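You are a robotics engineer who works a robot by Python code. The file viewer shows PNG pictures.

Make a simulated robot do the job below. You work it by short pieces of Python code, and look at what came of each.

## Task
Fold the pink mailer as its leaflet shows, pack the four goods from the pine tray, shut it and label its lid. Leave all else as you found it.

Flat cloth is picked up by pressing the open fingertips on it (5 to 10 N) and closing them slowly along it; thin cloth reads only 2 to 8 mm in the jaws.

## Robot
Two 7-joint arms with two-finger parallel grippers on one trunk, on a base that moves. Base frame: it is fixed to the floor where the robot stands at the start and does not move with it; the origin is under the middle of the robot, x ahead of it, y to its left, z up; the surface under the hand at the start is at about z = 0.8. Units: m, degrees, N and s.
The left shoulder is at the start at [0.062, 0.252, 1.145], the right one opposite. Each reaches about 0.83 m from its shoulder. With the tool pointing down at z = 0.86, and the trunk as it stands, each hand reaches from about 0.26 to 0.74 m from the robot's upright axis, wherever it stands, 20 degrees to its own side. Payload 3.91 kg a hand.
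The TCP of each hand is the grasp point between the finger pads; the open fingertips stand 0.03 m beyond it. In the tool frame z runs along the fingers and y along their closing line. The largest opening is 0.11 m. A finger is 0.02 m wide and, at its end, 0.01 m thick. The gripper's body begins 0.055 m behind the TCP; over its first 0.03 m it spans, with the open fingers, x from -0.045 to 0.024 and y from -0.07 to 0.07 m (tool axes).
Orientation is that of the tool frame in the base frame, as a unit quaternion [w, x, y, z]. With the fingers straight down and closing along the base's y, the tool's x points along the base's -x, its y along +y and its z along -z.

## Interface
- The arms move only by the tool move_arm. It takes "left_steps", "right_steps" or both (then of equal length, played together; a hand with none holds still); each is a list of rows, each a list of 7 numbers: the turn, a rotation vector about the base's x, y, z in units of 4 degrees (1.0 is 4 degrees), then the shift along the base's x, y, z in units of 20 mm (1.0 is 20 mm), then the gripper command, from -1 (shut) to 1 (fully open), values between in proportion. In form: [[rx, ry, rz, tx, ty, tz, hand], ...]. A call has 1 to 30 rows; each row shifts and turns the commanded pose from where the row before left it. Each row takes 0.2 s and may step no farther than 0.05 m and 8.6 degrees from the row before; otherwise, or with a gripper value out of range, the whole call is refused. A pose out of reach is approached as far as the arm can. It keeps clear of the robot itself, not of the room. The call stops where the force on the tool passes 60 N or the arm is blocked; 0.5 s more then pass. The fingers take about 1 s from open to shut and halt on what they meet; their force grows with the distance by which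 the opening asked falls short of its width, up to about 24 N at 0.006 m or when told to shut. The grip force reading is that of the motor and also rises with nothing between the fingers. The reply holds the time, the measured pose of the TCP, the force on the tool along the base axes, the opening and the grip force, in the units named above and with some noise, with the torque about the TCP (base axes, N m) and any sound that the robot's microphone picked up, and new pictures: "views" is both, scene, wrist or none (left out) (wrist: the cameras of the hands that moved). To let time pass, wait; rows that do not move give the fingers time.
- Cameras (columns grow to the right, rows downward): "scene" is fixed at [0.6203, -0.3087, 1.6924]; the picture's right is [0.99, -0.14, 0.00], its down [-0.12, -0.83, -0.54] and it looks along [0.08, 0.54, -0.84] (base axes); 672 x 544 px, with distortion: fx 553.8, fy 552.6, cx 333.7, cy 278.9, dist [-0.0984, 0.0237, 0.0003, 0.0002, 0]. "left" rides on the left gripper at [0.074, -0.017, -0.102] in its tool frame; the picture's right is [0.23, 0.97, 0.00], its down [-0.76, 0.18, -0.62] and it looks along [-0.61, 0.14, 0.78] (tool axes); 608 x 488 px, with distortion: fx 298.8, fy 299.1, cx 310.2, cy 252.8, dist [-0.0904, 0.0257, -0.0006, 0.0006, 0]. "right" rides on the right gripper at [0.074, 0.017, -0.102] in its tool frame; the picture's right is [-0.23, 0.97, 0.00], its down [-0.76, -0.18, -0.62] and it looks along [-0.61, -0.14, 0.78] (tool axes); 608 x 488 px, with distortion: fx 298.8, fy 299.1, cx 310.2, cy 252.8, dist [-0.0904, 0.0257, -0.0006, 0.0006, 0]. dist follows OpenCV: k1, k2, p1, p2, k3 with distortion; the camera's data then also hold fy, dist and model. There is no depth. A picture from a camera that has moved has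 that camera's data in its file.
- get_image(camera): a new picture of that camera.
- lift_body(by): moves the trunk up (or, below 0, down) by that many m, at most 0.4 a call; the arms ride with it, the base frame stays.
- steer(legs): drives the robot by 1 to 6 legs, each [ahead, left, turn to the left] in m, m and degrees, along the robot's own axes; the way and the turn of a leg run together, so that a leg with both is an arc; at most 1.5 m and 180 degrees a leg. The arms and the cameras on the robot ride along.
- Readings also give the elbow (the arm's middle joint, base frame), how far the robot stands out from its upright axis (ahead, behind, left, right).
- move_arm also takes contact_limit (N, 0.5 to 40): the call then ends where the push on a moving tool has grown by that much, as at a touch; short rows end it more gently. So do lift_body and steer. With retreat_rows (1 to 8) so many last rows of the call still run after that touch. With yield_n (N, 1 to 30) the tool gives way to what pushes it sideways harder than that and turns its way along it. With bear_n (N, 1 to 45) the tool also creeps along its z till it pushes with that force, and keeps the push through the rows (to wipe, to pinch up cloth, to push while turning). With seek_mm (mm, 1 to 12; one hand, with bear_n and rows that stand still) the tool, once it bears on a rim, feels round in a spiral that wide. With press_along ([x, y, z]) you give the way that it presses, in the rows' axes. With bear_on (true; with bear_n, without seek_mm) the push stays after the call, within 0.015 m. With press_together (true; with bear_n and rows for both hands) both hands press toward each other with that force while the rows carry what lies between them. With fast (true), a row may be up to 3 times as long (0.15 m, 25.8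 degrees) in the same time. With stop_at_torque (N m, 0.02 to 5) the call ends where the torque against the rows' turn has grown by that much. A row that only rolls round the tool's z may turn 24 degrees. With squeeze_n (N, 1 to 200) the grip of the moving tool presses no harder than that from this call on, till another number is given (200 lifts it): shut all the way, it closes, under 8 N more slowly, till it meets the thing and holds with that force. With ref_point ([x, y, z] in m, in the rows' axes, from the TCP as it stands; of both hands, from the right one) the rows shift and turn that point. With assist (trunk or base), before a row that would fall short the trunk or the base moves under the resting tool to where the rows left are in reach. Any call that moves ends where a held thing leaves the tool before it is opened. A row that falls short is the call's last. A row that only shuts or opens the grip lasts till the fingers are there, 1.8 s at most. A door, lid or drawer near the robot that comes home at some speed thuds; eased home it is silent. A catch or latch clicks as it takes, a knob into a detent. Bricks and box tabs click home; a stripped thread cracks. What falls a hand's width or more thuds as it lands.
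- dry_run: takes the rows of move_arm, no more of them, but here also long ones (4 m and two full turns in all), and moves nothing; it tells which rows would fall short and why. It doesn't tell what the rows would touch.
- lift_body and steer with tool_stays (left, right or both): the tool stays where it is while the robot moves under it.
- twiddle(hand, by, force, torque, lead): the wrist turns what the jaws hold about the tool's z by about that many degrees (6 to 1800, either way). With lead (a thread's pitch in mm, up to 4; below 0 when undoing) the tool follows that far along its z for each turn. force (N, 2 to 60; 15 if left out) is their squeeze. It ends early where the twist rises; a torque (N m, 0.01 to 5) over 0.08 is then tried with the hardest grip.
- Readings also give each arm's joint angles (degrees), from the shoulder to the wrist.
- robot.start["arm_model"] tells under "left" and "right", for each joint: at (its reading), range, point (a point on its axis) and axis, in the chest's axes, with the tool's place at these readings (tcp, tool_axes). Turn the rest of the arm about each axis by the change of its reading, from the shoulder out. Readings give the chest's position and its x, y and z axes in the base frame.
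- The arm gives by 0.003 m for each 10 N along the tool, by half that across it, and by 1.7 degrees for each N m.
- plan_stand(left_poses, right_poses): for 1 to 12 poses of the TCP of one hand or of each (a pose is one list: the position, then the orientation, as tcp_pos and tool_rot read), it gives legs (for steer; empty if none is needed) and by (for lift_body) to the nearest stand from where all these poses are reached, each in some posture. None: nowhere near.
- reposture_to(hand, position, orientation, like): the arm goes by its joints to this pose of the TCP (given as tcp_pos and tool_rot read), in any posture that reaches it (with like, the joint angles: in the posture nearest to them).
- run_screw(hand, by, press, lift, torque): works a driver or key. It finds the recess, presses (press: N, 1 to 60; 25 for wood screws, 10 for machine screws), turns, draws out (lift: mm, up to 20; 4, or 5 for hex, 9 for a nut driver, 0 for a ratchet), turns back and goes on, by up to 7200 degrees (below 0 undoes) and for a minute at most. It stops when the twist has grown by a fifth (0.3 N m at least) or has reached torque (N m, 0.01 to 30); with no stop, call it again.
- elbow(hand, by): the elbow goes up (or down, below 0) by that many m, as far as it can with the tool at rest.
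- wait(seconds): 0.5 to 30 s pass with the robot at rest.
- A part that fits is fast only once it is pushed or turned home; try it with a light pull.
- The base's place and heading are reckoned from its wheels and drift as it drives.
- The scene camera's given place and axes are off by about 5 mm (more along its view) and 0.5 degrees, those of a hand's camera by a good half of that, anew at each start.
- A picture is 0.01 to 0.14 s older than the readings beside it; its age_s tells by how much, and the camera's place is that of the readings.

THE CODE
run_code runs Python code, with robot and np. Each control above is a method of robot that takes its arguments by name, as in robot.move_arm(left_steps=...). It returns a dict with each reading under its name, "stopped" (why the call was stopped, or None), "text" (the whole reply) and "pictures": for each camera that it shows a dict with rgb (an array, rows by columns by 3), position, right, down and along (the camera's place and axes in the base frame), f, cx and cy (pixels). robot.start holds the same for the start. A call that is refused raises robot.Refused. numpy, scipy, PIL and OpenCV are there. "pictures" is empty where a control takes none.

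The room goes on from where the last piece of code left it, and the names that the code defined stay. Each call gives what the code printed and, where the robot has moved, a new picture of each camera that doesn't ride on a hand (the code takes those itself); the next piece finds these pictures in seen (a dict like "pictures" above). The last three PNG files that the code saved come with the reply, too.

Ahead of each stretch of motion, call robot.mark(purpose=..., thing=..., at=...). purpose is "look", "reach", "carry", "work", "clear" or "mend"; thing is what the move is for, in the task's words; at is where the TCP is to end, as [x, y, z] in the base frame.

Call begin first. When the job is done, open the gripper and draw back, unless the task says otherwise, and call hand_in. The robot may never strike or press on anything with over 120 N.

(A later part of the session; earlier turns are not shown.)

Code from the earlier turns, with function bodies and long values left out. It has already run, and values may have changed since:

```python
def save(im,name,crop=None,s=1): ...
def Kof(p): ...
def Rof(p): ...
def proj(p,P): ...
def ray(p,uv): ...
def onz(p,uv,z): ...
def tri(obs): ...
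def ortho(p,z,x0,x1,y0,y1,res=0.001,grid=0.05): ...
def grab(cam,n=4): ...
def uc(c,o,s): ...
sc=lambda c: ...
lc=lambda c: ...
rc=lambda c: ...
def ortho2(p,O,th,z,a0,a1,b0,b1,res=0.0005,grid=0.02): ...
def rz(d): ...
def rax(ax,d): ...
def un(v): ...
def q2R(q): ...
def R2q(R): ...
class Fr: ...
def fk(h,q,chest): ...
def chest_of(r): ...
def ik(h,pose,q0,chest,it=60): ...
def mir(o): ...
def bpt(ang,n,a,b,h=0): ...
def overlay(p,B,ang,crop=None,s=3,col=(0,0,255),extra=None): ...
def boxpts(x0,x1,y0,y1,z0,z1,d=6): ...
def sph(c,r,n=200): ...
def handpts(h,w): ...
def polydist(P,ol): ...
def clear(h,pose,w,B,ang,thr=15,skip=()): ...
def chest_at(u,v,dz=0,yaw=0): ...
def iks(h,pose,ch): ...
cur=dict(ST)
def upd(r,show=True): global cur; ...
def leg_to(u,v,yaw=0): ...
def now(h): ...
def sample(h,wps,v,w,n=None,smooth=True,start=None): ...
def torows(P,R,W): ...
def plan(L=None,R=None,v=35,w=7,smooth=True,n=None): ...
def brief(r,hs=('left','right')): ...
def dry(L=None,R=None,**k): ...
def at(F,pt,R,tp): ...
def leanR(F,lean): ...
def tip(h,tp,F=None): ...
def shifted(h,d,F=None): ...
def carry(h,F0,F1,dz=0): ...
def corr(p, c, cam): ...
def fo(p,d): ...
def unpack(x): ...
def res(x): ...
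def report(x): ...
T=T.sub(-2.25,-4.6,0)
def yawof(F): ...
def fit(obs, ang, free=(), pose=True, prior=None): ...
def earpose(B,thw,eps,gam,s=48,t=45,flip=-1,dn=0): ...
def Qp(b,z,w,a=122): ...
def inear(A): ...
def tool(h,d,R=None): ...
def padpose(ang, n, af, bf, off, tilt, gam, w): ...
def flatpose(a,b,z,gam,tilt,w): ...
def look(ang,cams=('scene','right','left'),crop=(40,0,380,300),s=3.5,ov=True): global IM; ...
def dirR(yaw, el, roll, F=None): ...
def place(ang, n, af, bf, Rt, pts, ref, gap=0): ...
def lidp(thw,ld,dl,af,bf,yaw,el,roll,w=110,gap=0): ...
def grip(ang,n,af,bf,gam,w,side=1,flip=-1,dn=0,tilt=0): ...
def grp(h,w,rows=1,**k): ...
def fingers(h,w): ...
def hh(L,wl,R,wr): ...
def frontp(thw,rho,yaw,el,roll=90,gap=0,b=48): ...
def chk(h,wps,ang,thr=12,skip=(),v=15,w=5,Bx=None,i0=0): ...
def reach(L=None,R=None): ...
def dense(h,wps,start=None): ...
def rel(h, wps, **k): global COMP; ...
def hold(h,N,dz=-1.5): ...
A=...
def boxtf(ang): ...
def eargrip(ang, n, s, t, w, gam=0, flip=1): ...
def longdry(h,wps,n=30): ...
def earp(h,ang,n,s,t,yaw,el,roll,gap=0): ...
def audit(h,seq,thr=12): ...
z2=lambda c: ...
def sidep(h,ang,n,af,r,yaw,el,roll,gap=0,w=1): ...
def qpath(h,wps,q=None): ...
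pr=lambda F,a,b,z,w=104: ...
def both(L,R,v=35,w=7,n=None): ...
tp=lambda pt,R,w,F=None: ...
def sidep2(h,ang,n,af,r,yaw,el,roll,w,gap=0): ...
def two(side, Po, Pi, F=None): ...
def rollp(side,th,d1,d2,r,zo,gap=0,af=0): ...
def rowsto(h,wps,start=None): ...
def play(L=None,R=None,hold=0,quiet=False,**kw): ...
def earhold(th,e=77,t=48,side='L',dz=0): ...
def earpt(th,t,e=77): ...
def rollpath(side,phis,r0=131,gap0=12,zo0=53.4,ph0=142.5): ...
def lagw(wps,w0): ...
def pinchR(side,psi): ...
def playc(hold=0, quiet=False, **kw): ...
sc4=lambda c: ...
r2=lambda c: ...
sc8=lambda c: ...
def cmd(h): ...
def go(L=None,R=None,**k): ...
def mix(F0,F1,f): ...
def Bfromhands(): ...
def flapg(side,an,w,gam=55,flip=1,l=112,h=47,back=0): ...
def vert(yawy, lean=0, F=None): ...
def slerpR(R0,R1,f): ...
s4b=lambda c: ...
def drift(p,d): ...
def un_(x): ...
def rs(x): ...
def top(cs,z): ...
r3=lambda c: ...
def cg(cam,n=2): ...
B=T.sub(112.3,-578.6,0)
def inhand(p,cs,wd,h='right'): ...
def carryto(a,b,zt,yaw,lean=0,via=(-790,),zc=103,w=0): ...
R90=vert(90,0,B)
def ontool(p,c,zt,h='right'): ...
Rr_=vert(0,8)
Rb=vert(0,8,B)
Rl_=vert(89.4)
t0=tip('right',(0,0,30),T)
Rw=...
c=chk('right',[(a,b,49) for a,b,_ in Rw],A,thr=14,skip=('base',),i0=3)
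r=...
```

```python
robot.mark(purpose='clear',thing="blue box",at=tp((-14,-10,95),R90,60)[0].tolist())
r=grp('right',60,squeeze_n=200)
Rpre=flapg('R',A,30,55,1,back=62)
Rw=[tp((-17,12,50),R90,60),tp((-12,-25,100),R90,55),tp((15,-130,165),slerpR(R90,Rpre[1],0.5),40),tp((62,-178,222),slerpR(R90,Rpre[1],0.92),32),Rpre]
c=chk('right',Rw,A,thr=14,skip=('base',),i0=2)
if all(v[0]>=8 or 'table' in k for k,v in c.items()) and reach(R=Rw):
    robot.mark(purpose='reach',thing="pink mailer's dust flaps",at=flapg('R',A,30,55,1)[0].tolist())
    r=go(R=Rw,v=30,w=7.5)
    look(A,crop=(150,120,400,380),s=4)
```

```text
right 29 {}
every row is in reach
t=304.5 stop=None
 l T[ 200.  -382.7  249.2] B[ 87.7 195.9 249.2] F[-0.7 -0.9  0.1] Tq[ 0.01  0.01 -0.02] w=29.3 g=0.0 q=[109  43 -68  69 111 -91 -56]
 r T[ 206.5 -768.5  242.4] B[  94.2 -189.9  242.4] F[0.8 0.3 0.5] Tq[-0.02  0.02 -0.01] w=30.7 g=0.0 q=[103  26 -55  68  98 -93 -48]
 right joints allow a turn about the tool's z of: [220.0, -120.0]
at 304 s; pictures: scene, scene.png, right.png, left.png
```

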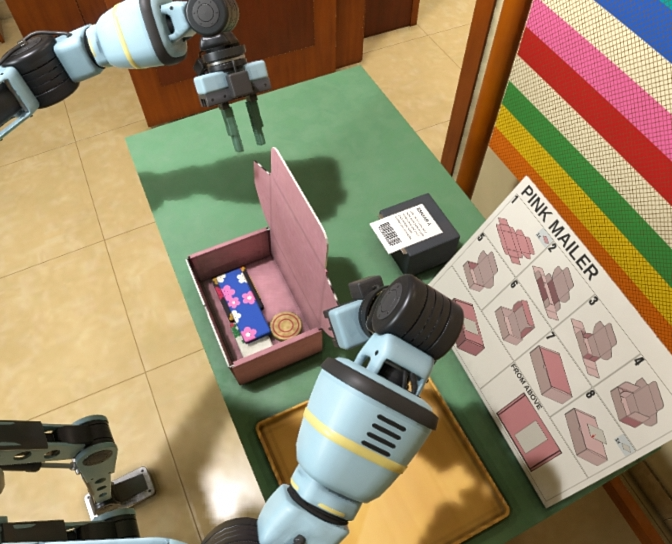

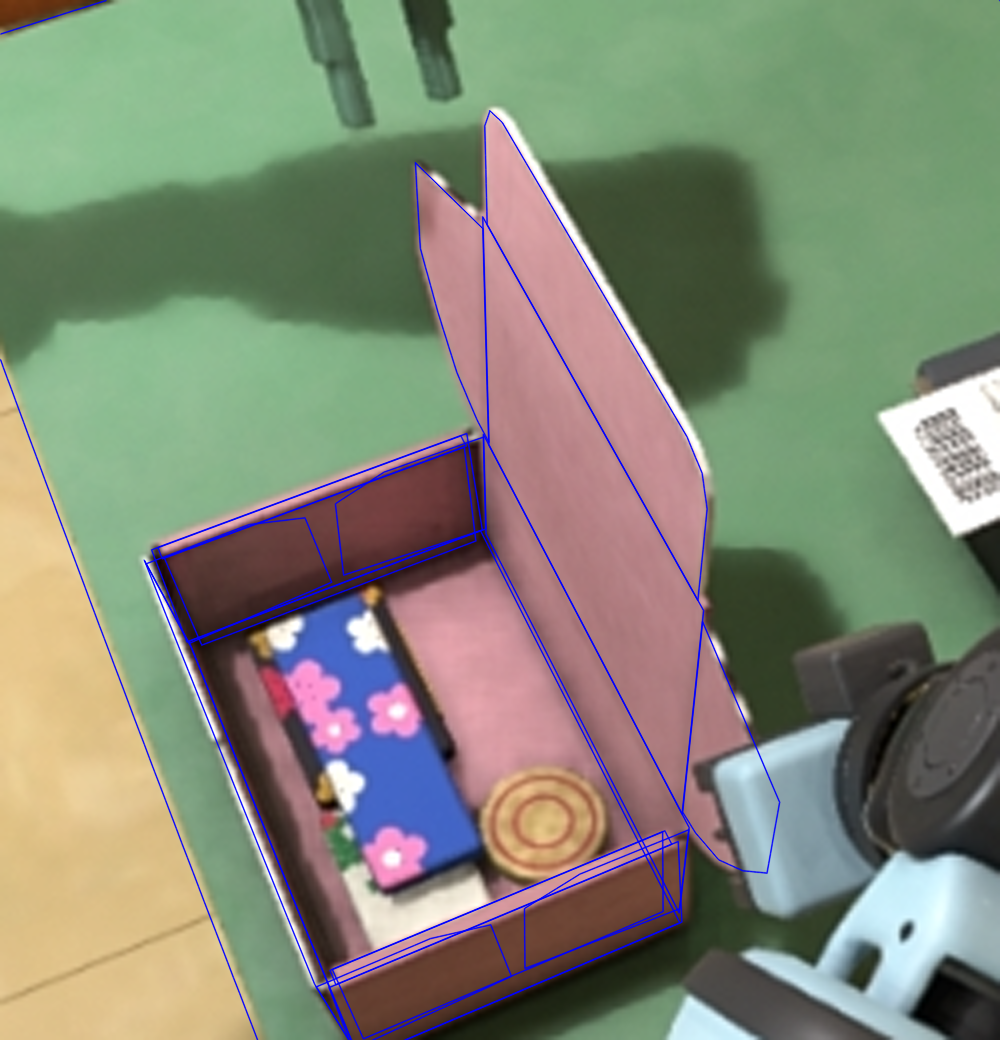

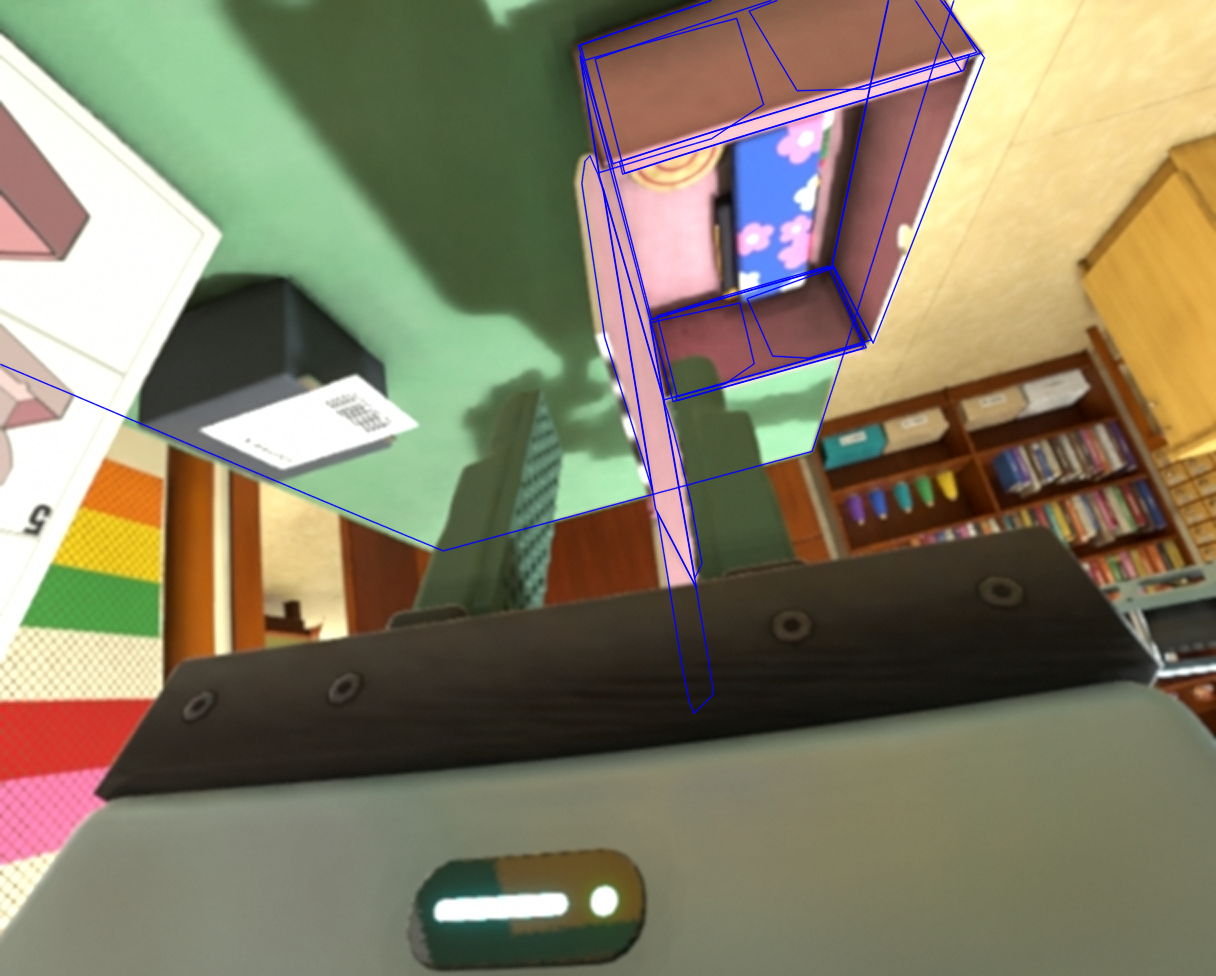

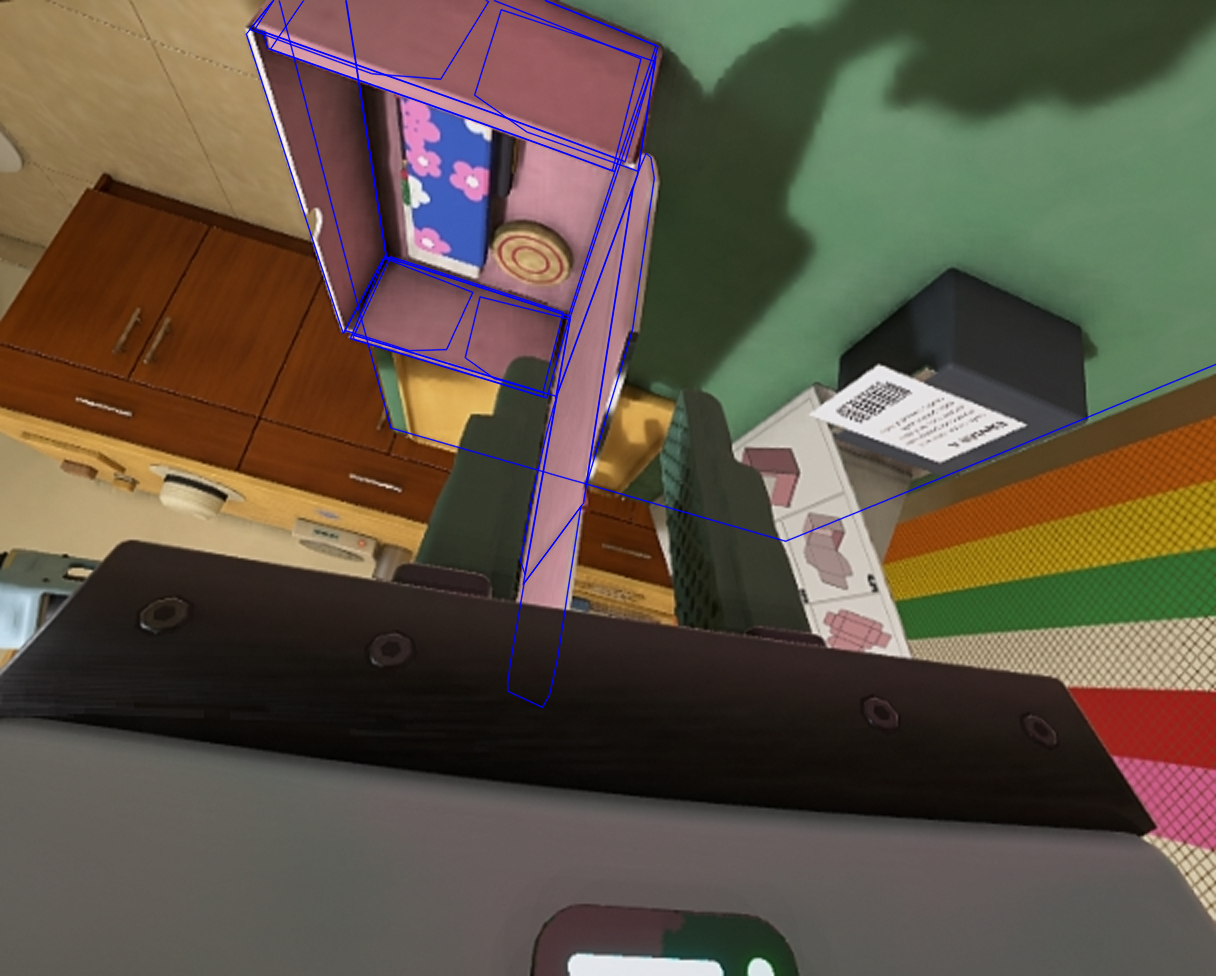

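```python
PL_lab,PR_lab=IM['left'],IM['right']
A.update(lid=-0.2,dR=-0.3)
CM={}
Lw=[flapg('L',A,26,55,-1,back=30),flapg('L',A,22,55,-1)];Rw=[flapg('R',A,26,55,1,back=30),flapg('R',A,22,55,1)]
seq=[(d,l) for d,l in ((20,0),(40,0),(60,0),(78,0),(94,2),(95,14),(94,26),(93.5,38),(93,50))]
FL=[flapg('L',{**A,'dL':d,'lid':l},0,55,-1) for d,l in seq];FR=[flapg('R',{**A,'dR':d,'lid':l},0,55,1) for d,l in seq]
print([hh(a,3,b,3) for a,b in zip(FL,FR)])
for (d,l),a,b in zip(seq,FL,FR):
    an={**A,'dL':d,'dR':d,'lid':l};print({k:v for k,v in clear('left',a,3,B,an,14).items() if not k.endswith(':dL')},{k:v for k,v in clear('right',b,3,B,an,14).items() if not k.endswith(':dR')})
if reach(L=Lw+FL,R=Rw+FR):
    robot.mark(purpose='reach',thing="pink mailer's dust flaps",at=Rw[-1][0].tolist())
    r=go(L=Lw,R=Rw,v=18,quiet=True)
    r=playc(L=[(*Lw[-1][:2],0)],R=[(*Rw[-1][:2],0)],hold=1,squeeze_n=16)
    look(A,crop=(150,120,400,380),s=4)
```

```text
[250, 234, 174, 123, 77, 73, 77, 79, 81]
{} {}
{} {}
{} {}
{} {}
{} {}
{} {}
{} {}
{} {}
{} {}
every row is in reach
t=307.5 stop=None
 l T[ 202.2 -424.8  189.7] B[ 89.9 153.8 189.7] F[1.2 1.1 0.8] Tq[ 0.01  0.02 -0.03] w=2.7 g=15.2 q=[103  40 -68  72 108 -84 -55]
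 r T[ 205.2 -733.3  191.2] B[  92.9 -154.7  191.2] F[-0.   0.3 -0.2] Tq[-0.02 -0.    0.04] w=2.6 g=14.6 q=[ 98  23 -57  68  94 -88 -48]
 left joints allow a turn about the tool's z of: [120.0, -230.0]
 right joints allow a turn about the tool's z of: [220.0, -120.0]
at 308 s; pictures: scene, scene.png, right.png, left.png
```

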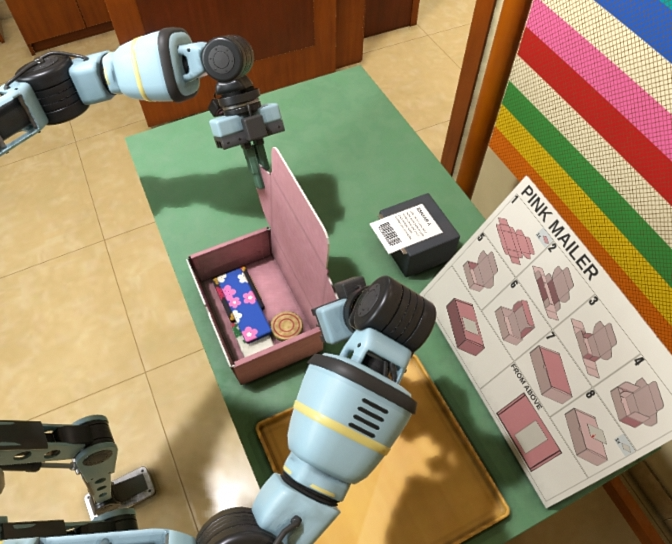

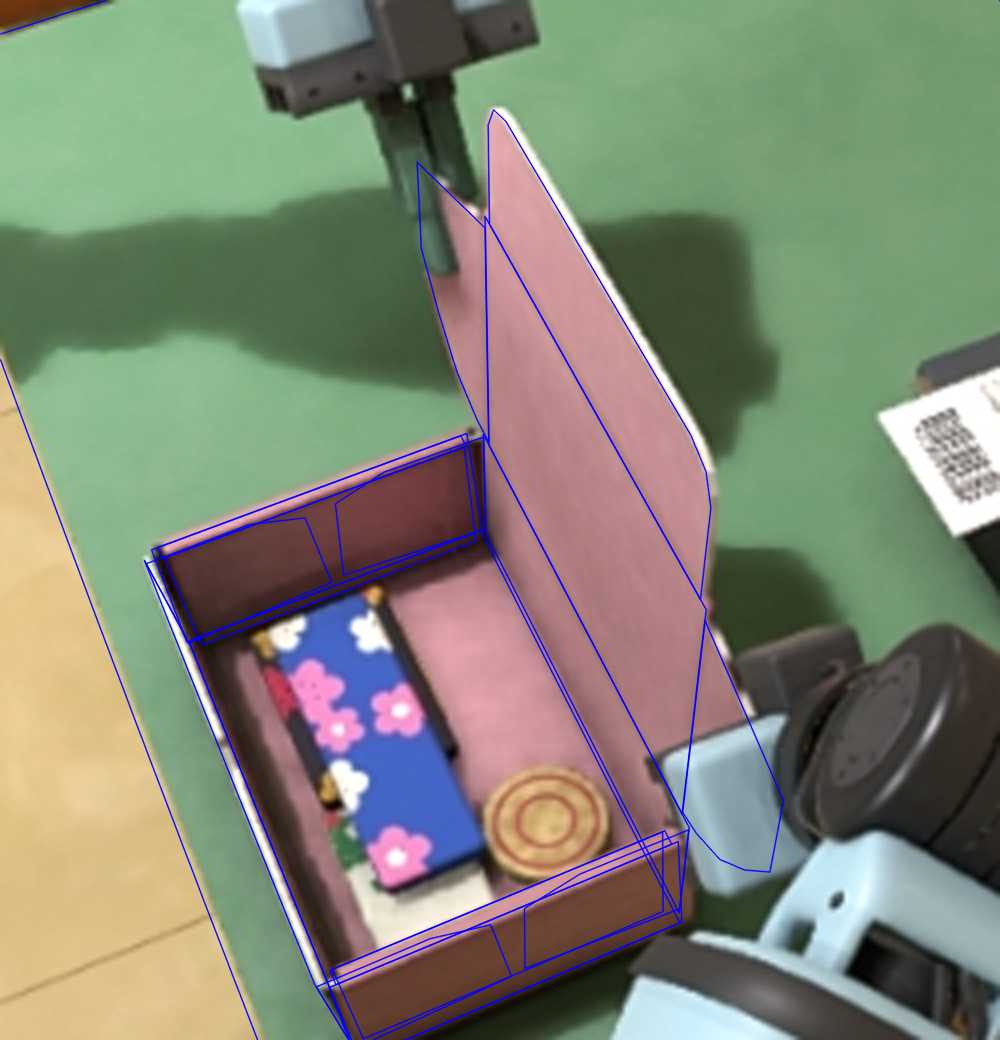

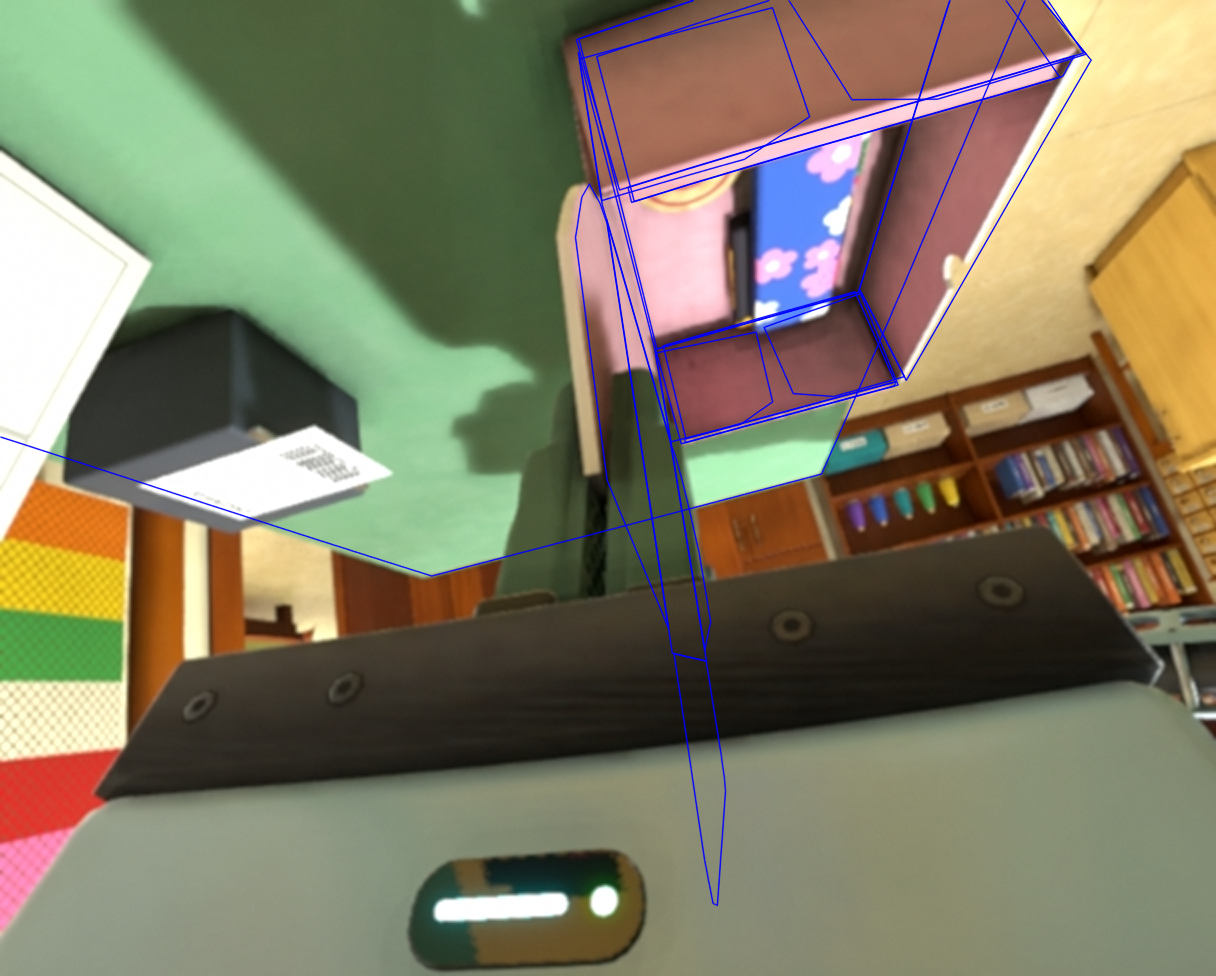

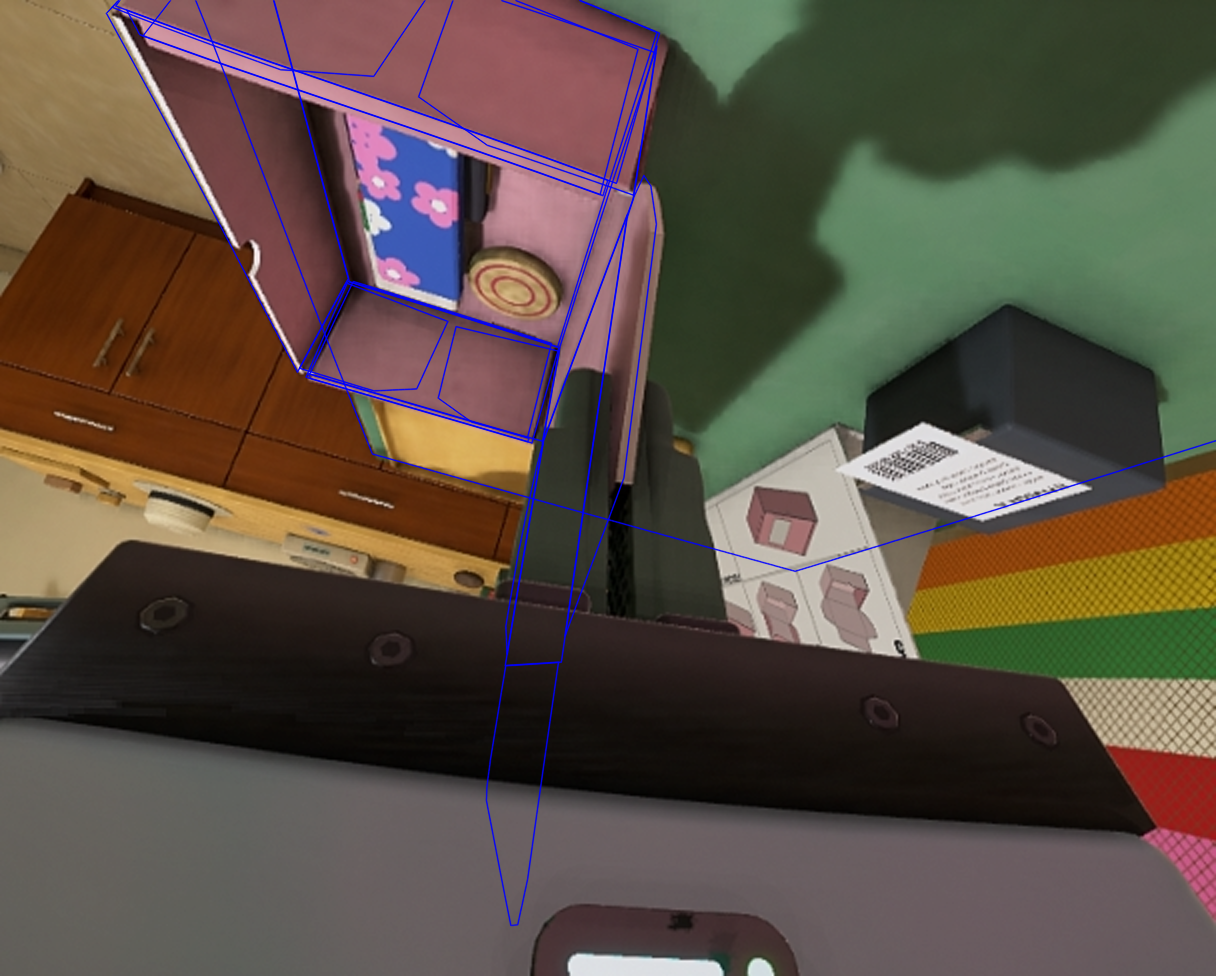

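```python
def flapw(seq): return [flapg('L',{**A,'dL':d,'lid':l},0,55,-1) for d,l in seq],[flapg('R',{**A,'dR':d,'lid':l},0,55,1) for d,l in seq]
FL,FR=flapw([(d,0) for d in (12,24,36,48,60,72,84)]+[(95,1.5)])
robot.mark(purpose='work',thing="pink mailer's dust flaps",at=FR[-1][0].tolist())
r=go(L=FL,R=FR,v=18,w=5.5,hold=1)
A.update(dL=95,dR=95,lid=1.5)
look(A,crop=(150,120,400,380),s=4)
```

```text
t=312.1 stop=None
 l T[ 155.  -474.6  193.2] B[ 42.7 104.  193.2] F[ 0.8 -0.9  1.5] Tq[-0.08 -0.09 -0.08] w=2.7 g=14.9 q=[108  39 -80 112  56 -90  76]
 r T[ 156.3 -682.4  194.1] B[  44.  -103.8  194.1] F[-0.8  2.   3.6] Tq[-0.03 -0.09  0.11] w=2.6 g=14.1 q=[  99   16  -69  101   44 -102   76]
 left joints allow a turn about the tool's z of: [260.0, -120.0]
 right joints allow a turn about the tool's z of: [110.0, -270.0]
at 312 s; pictures: scene, scene.png, right.png, left.png
```

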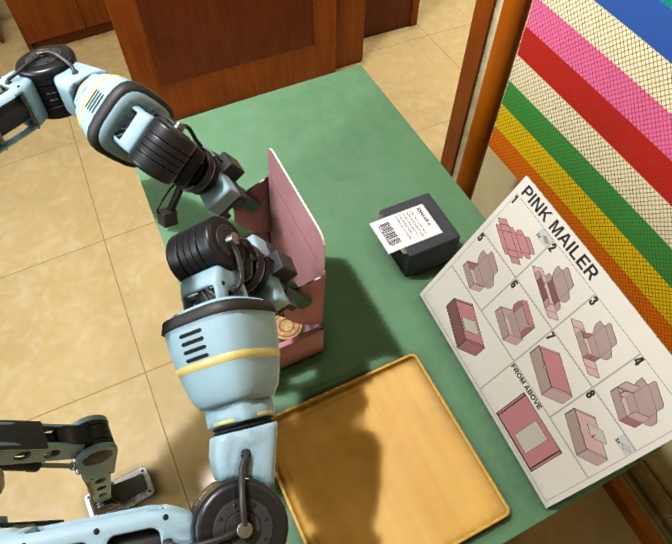

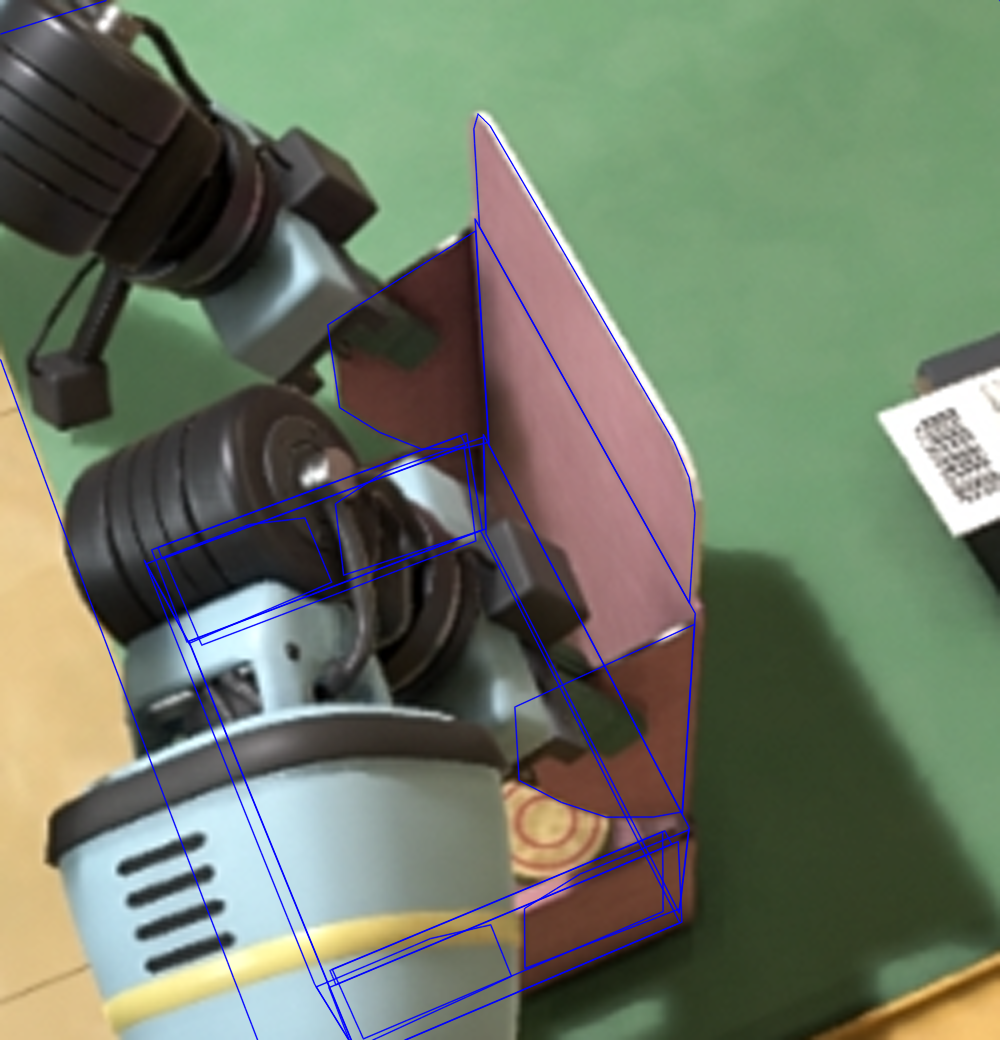

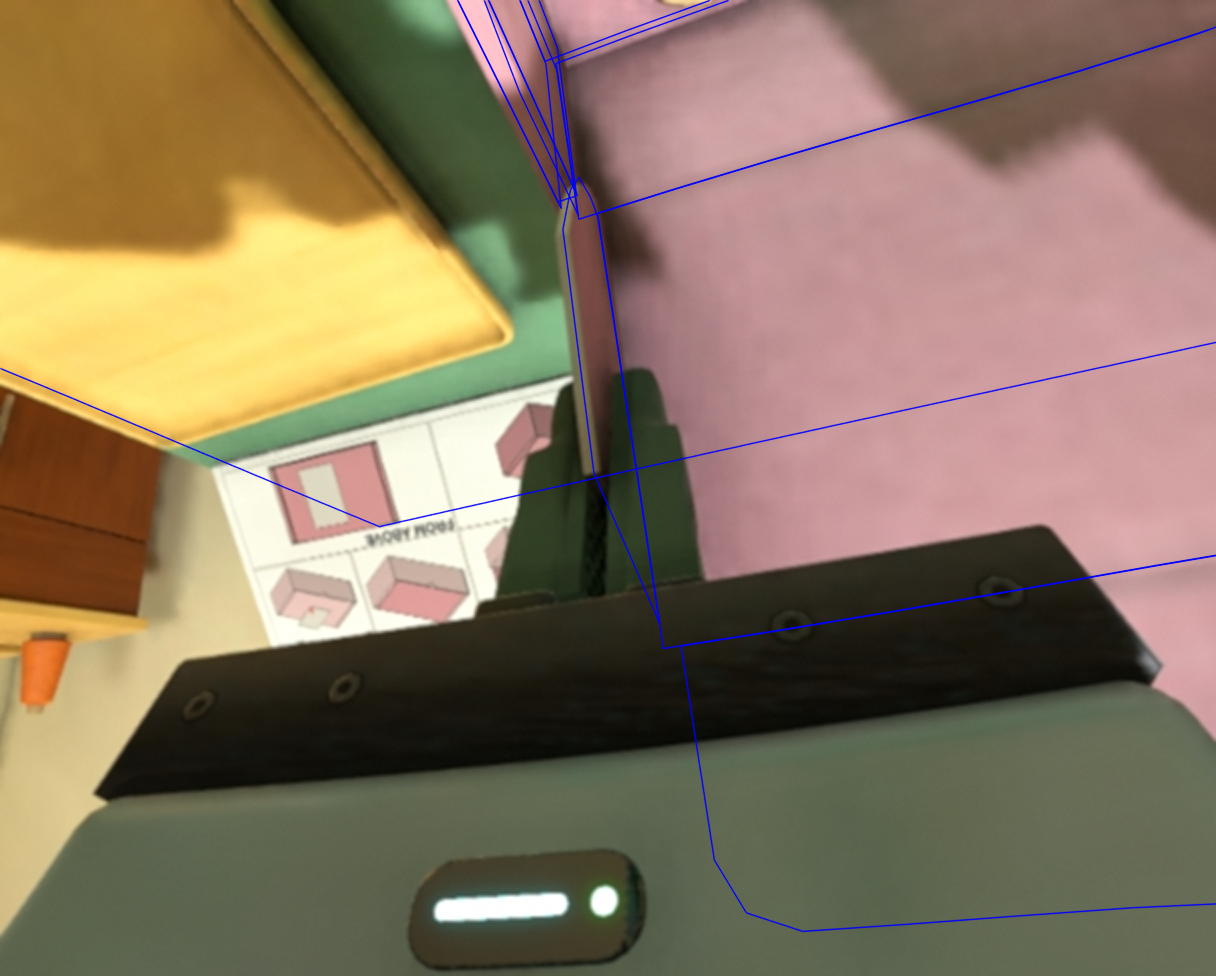

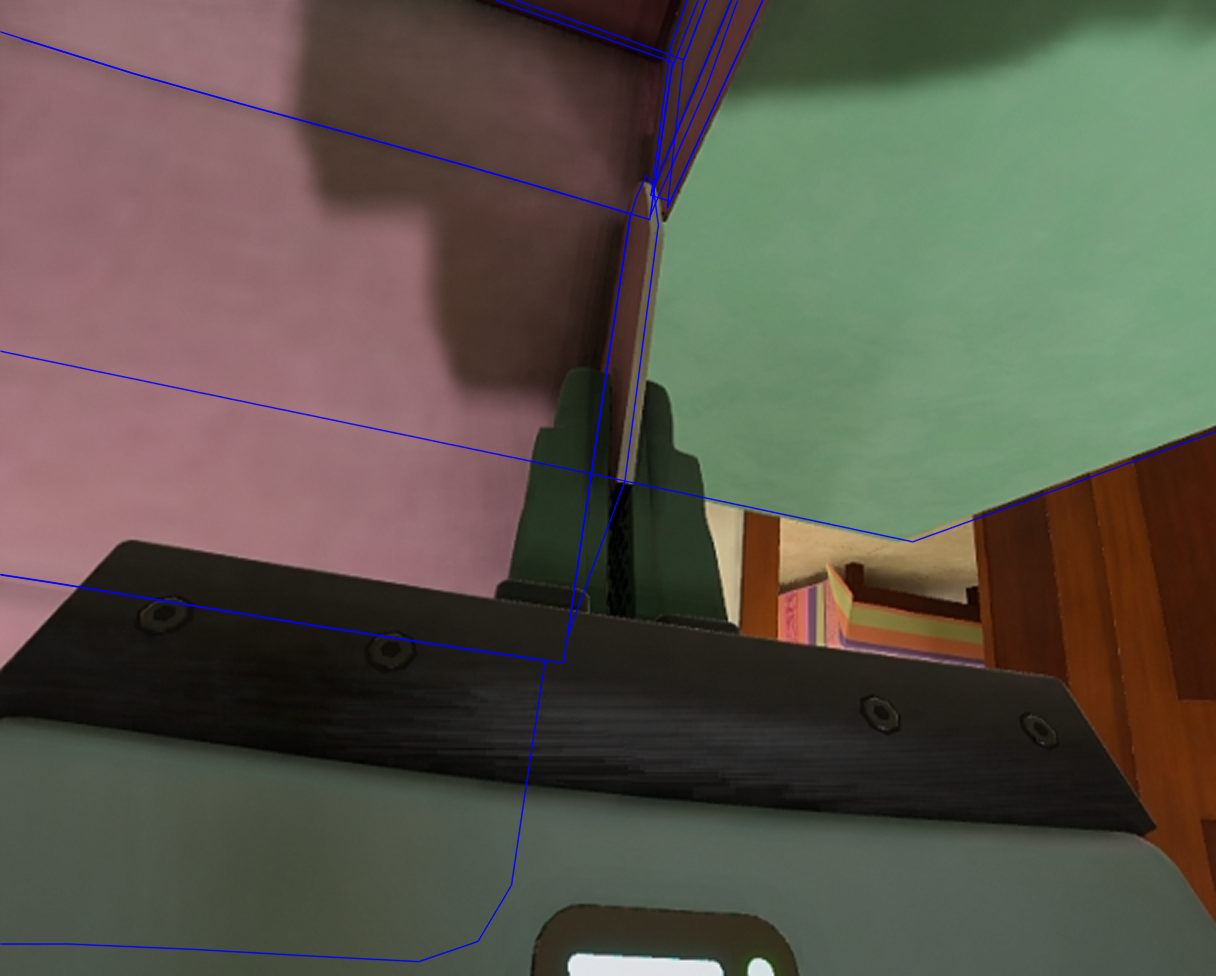

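```python
FL,FR=flapw([(95,10),(95,19),(94.5,28),(94,37),(93.5,45),(93,53)])
robot.mark(purpose='work',thing="pink mailer's lid",at=FR[-1][0].tolist())
r=go(L=FL,R=FR,v=12,w=4.5,hold=1,contact_limit=14)
A.update(dL=93,dR=93,lid=53)
look(A,crop=(150,120,400,380),s=4)
```

```text
t=317.1 stop=None
 l T[  80.1 -472.9  119.7] B[-32.2 105.7 119.7] F[0.5 0.7 0. ] Tq[0.09 0.01 0.  ] w=2.7 g=15.1 q=[  89   43 -106  130  -30  -95  105]
 r T[  81.6 -682.8  120.4] B[ -30.7 -104.2  120.4] F[0.5 0.8 1.3] Tq[-0.05  0.09  0.1 ] w=2.6 g=14.8 q=[  89   20 -105  119  -24 -104  102]
 left joints allow a turn about the tool's z of: [310.0, -150.0]
 right joints allow a turn about the tool's z of: [120.0, -330.0]
at 317 s; pictures: scene, scene.png, right.png, left.png
```

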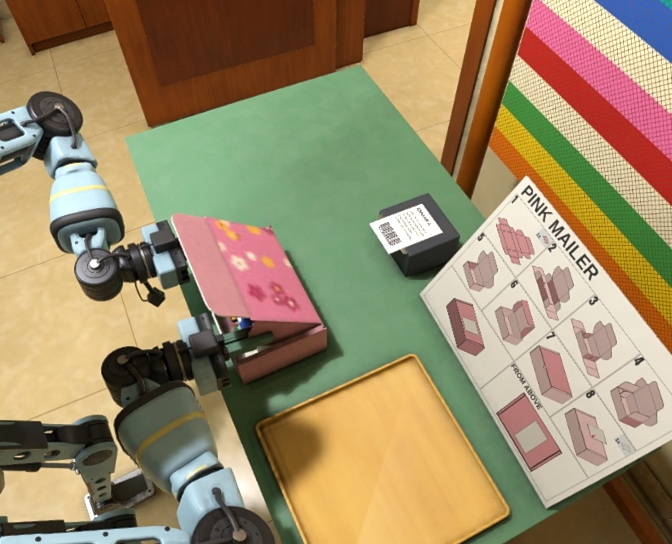

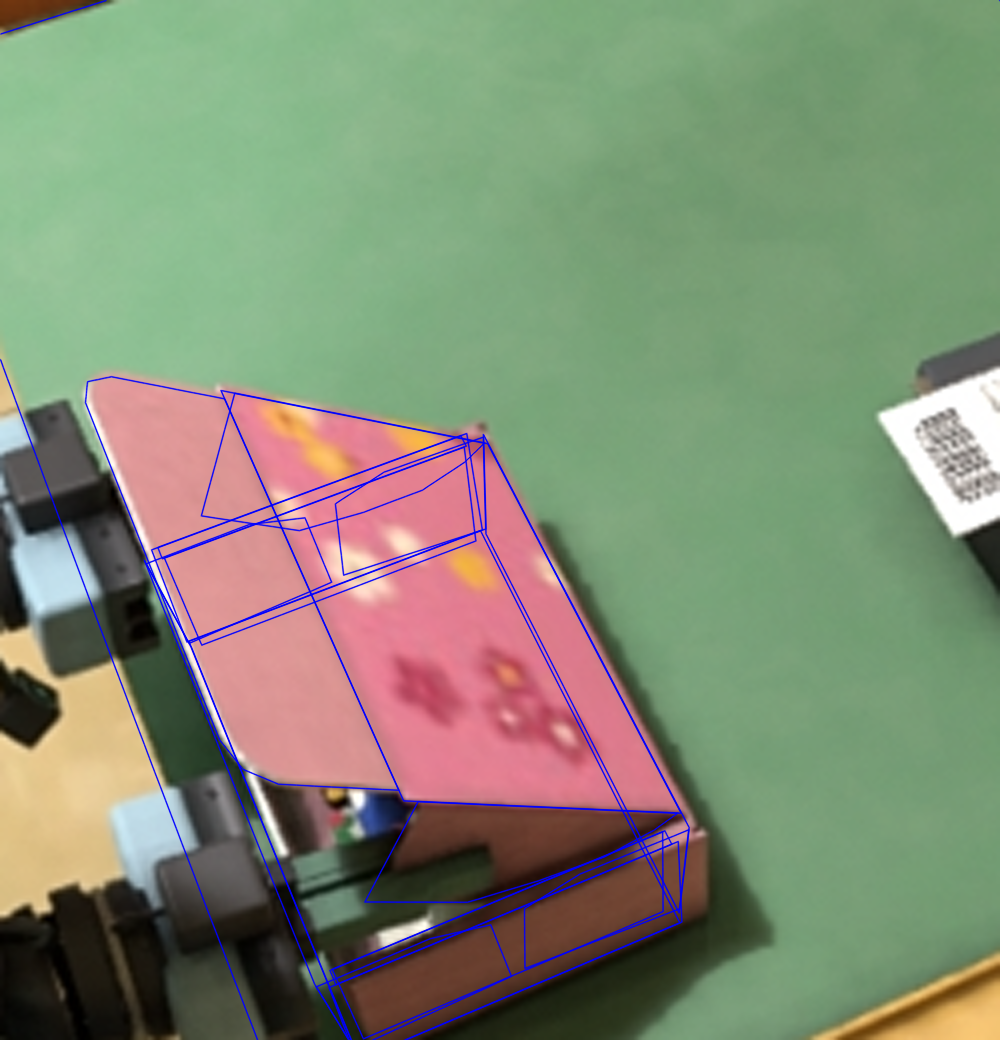

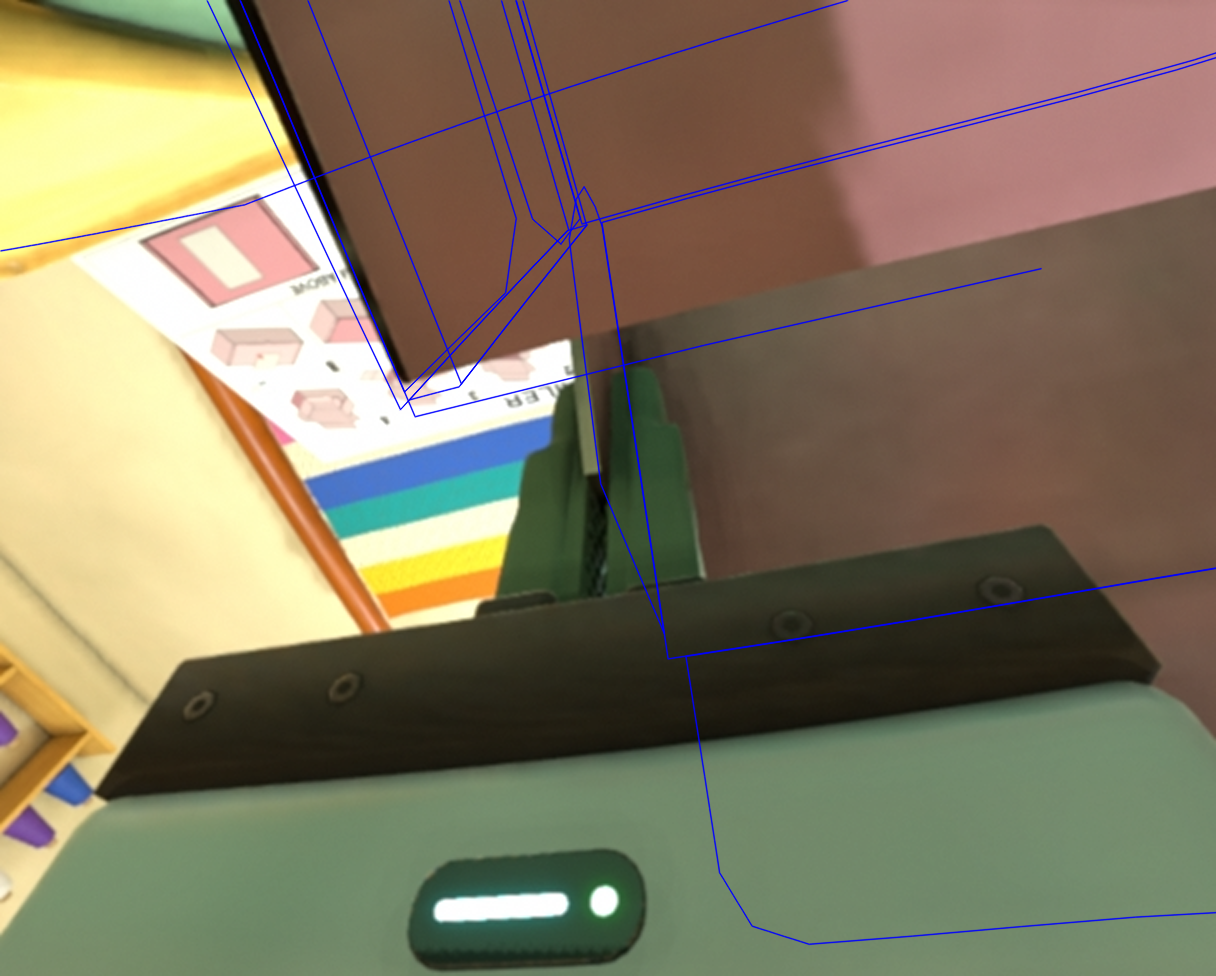

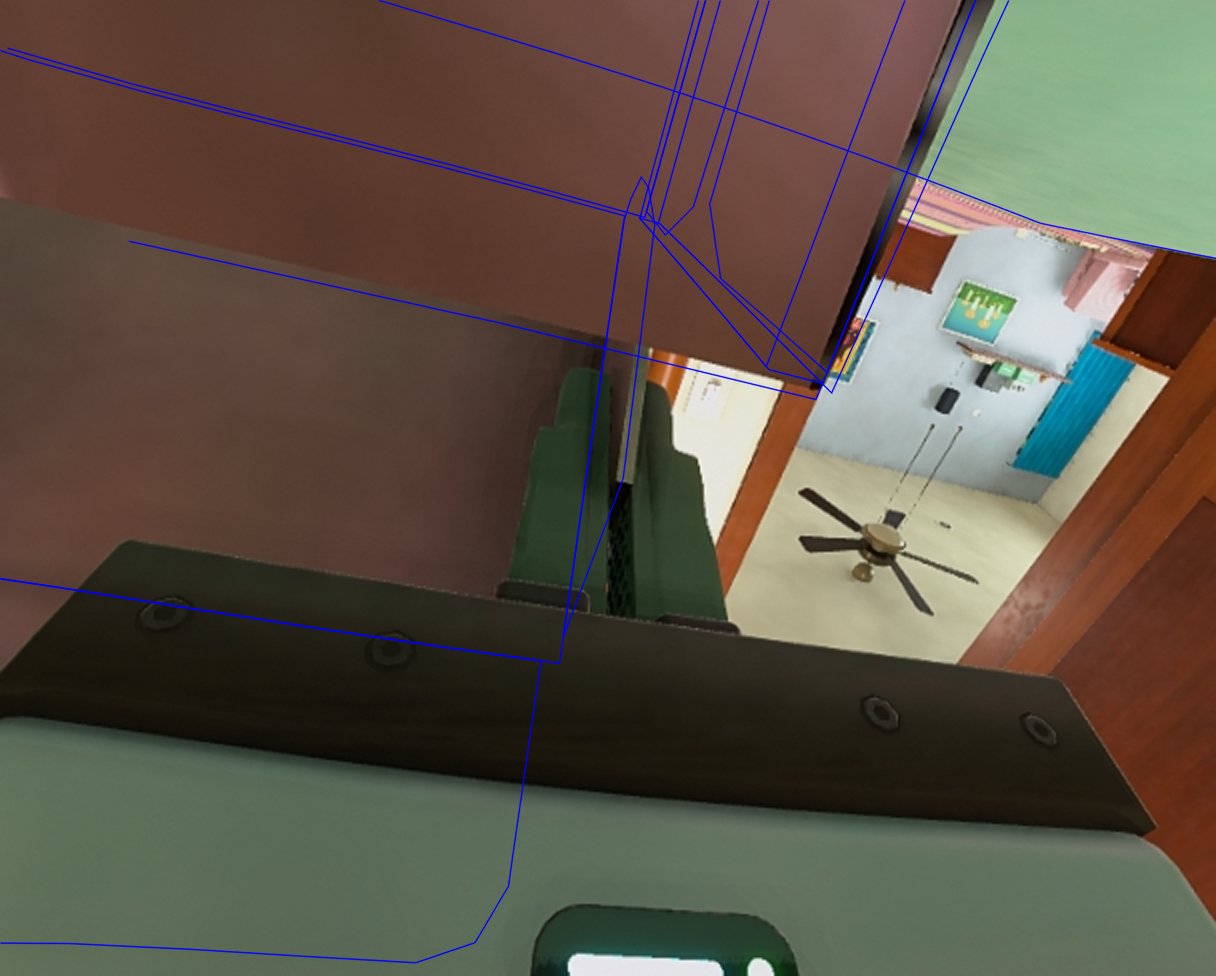

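```python
robot.mark(purpose='clear',thing="pink mailer's dust flaps",at=tool('right',(0,0,-70))[0].tolist())
r=playc(L=[(*CM['left'],18)],R=[(*CM['right'],18)],hold=1,squeeze_n=200,quiet=True)
def offs(h,dt,db,rz_=0):
    P,R=CM[h];return (P+R@np.array(dt)/1000+B.R@np.array(db)/1000,rz(rz_)@R)
Lw=[(*offs('left',(0,0,-35),(0,1,0)),22),(*offs('left',(0,0,-66),(0,6,4),-3),24),(*offs('left',(0,0,-70),(0,50,28),-22),28)]
Rw=[(*offs('right',(0,0,-35),(0,-1,0)),22),(*offs('right',(0,0,-66),(0,-6,4),3),22),(*offs('right',(0,0,-70),(0,-50,28),22),16)]
if reach(L=Lw,R=Rw):
    r=go(L=Lw,R=Rw,v=22,w=6)
    look(A,crop=(150,170,400,400),s=4)
```

```text
left hand would fall short: row 4, 5, 6 (row 4: joint 4 at its end (1 is at the shoulder); short by 0.013 m and 6.0 degrees; the last pose is in reach with the trunk moved by 0.05 m; with assist the robot looks for a place from which the rows are in reach)
at 318 s; pictures: scene
```

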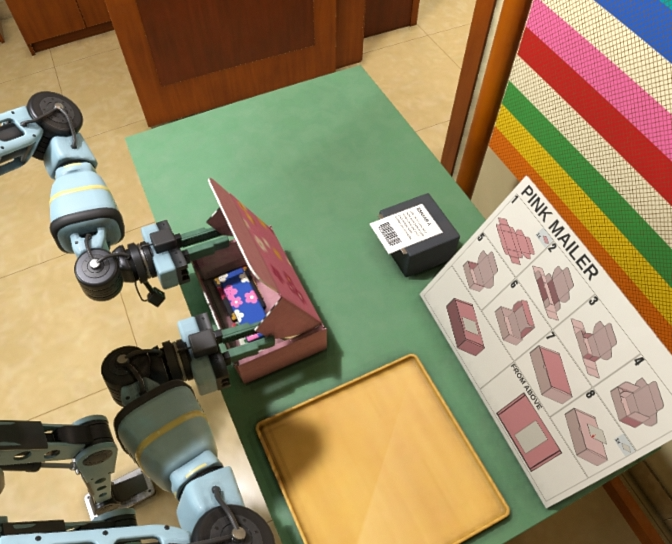

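```python
A.update(lid=32,dL=90,dR=90)
look(A,crop=(150,170,400,400),s=4)
```

```text
at 318 s; pictures: scene.png, right.png, left.png
```

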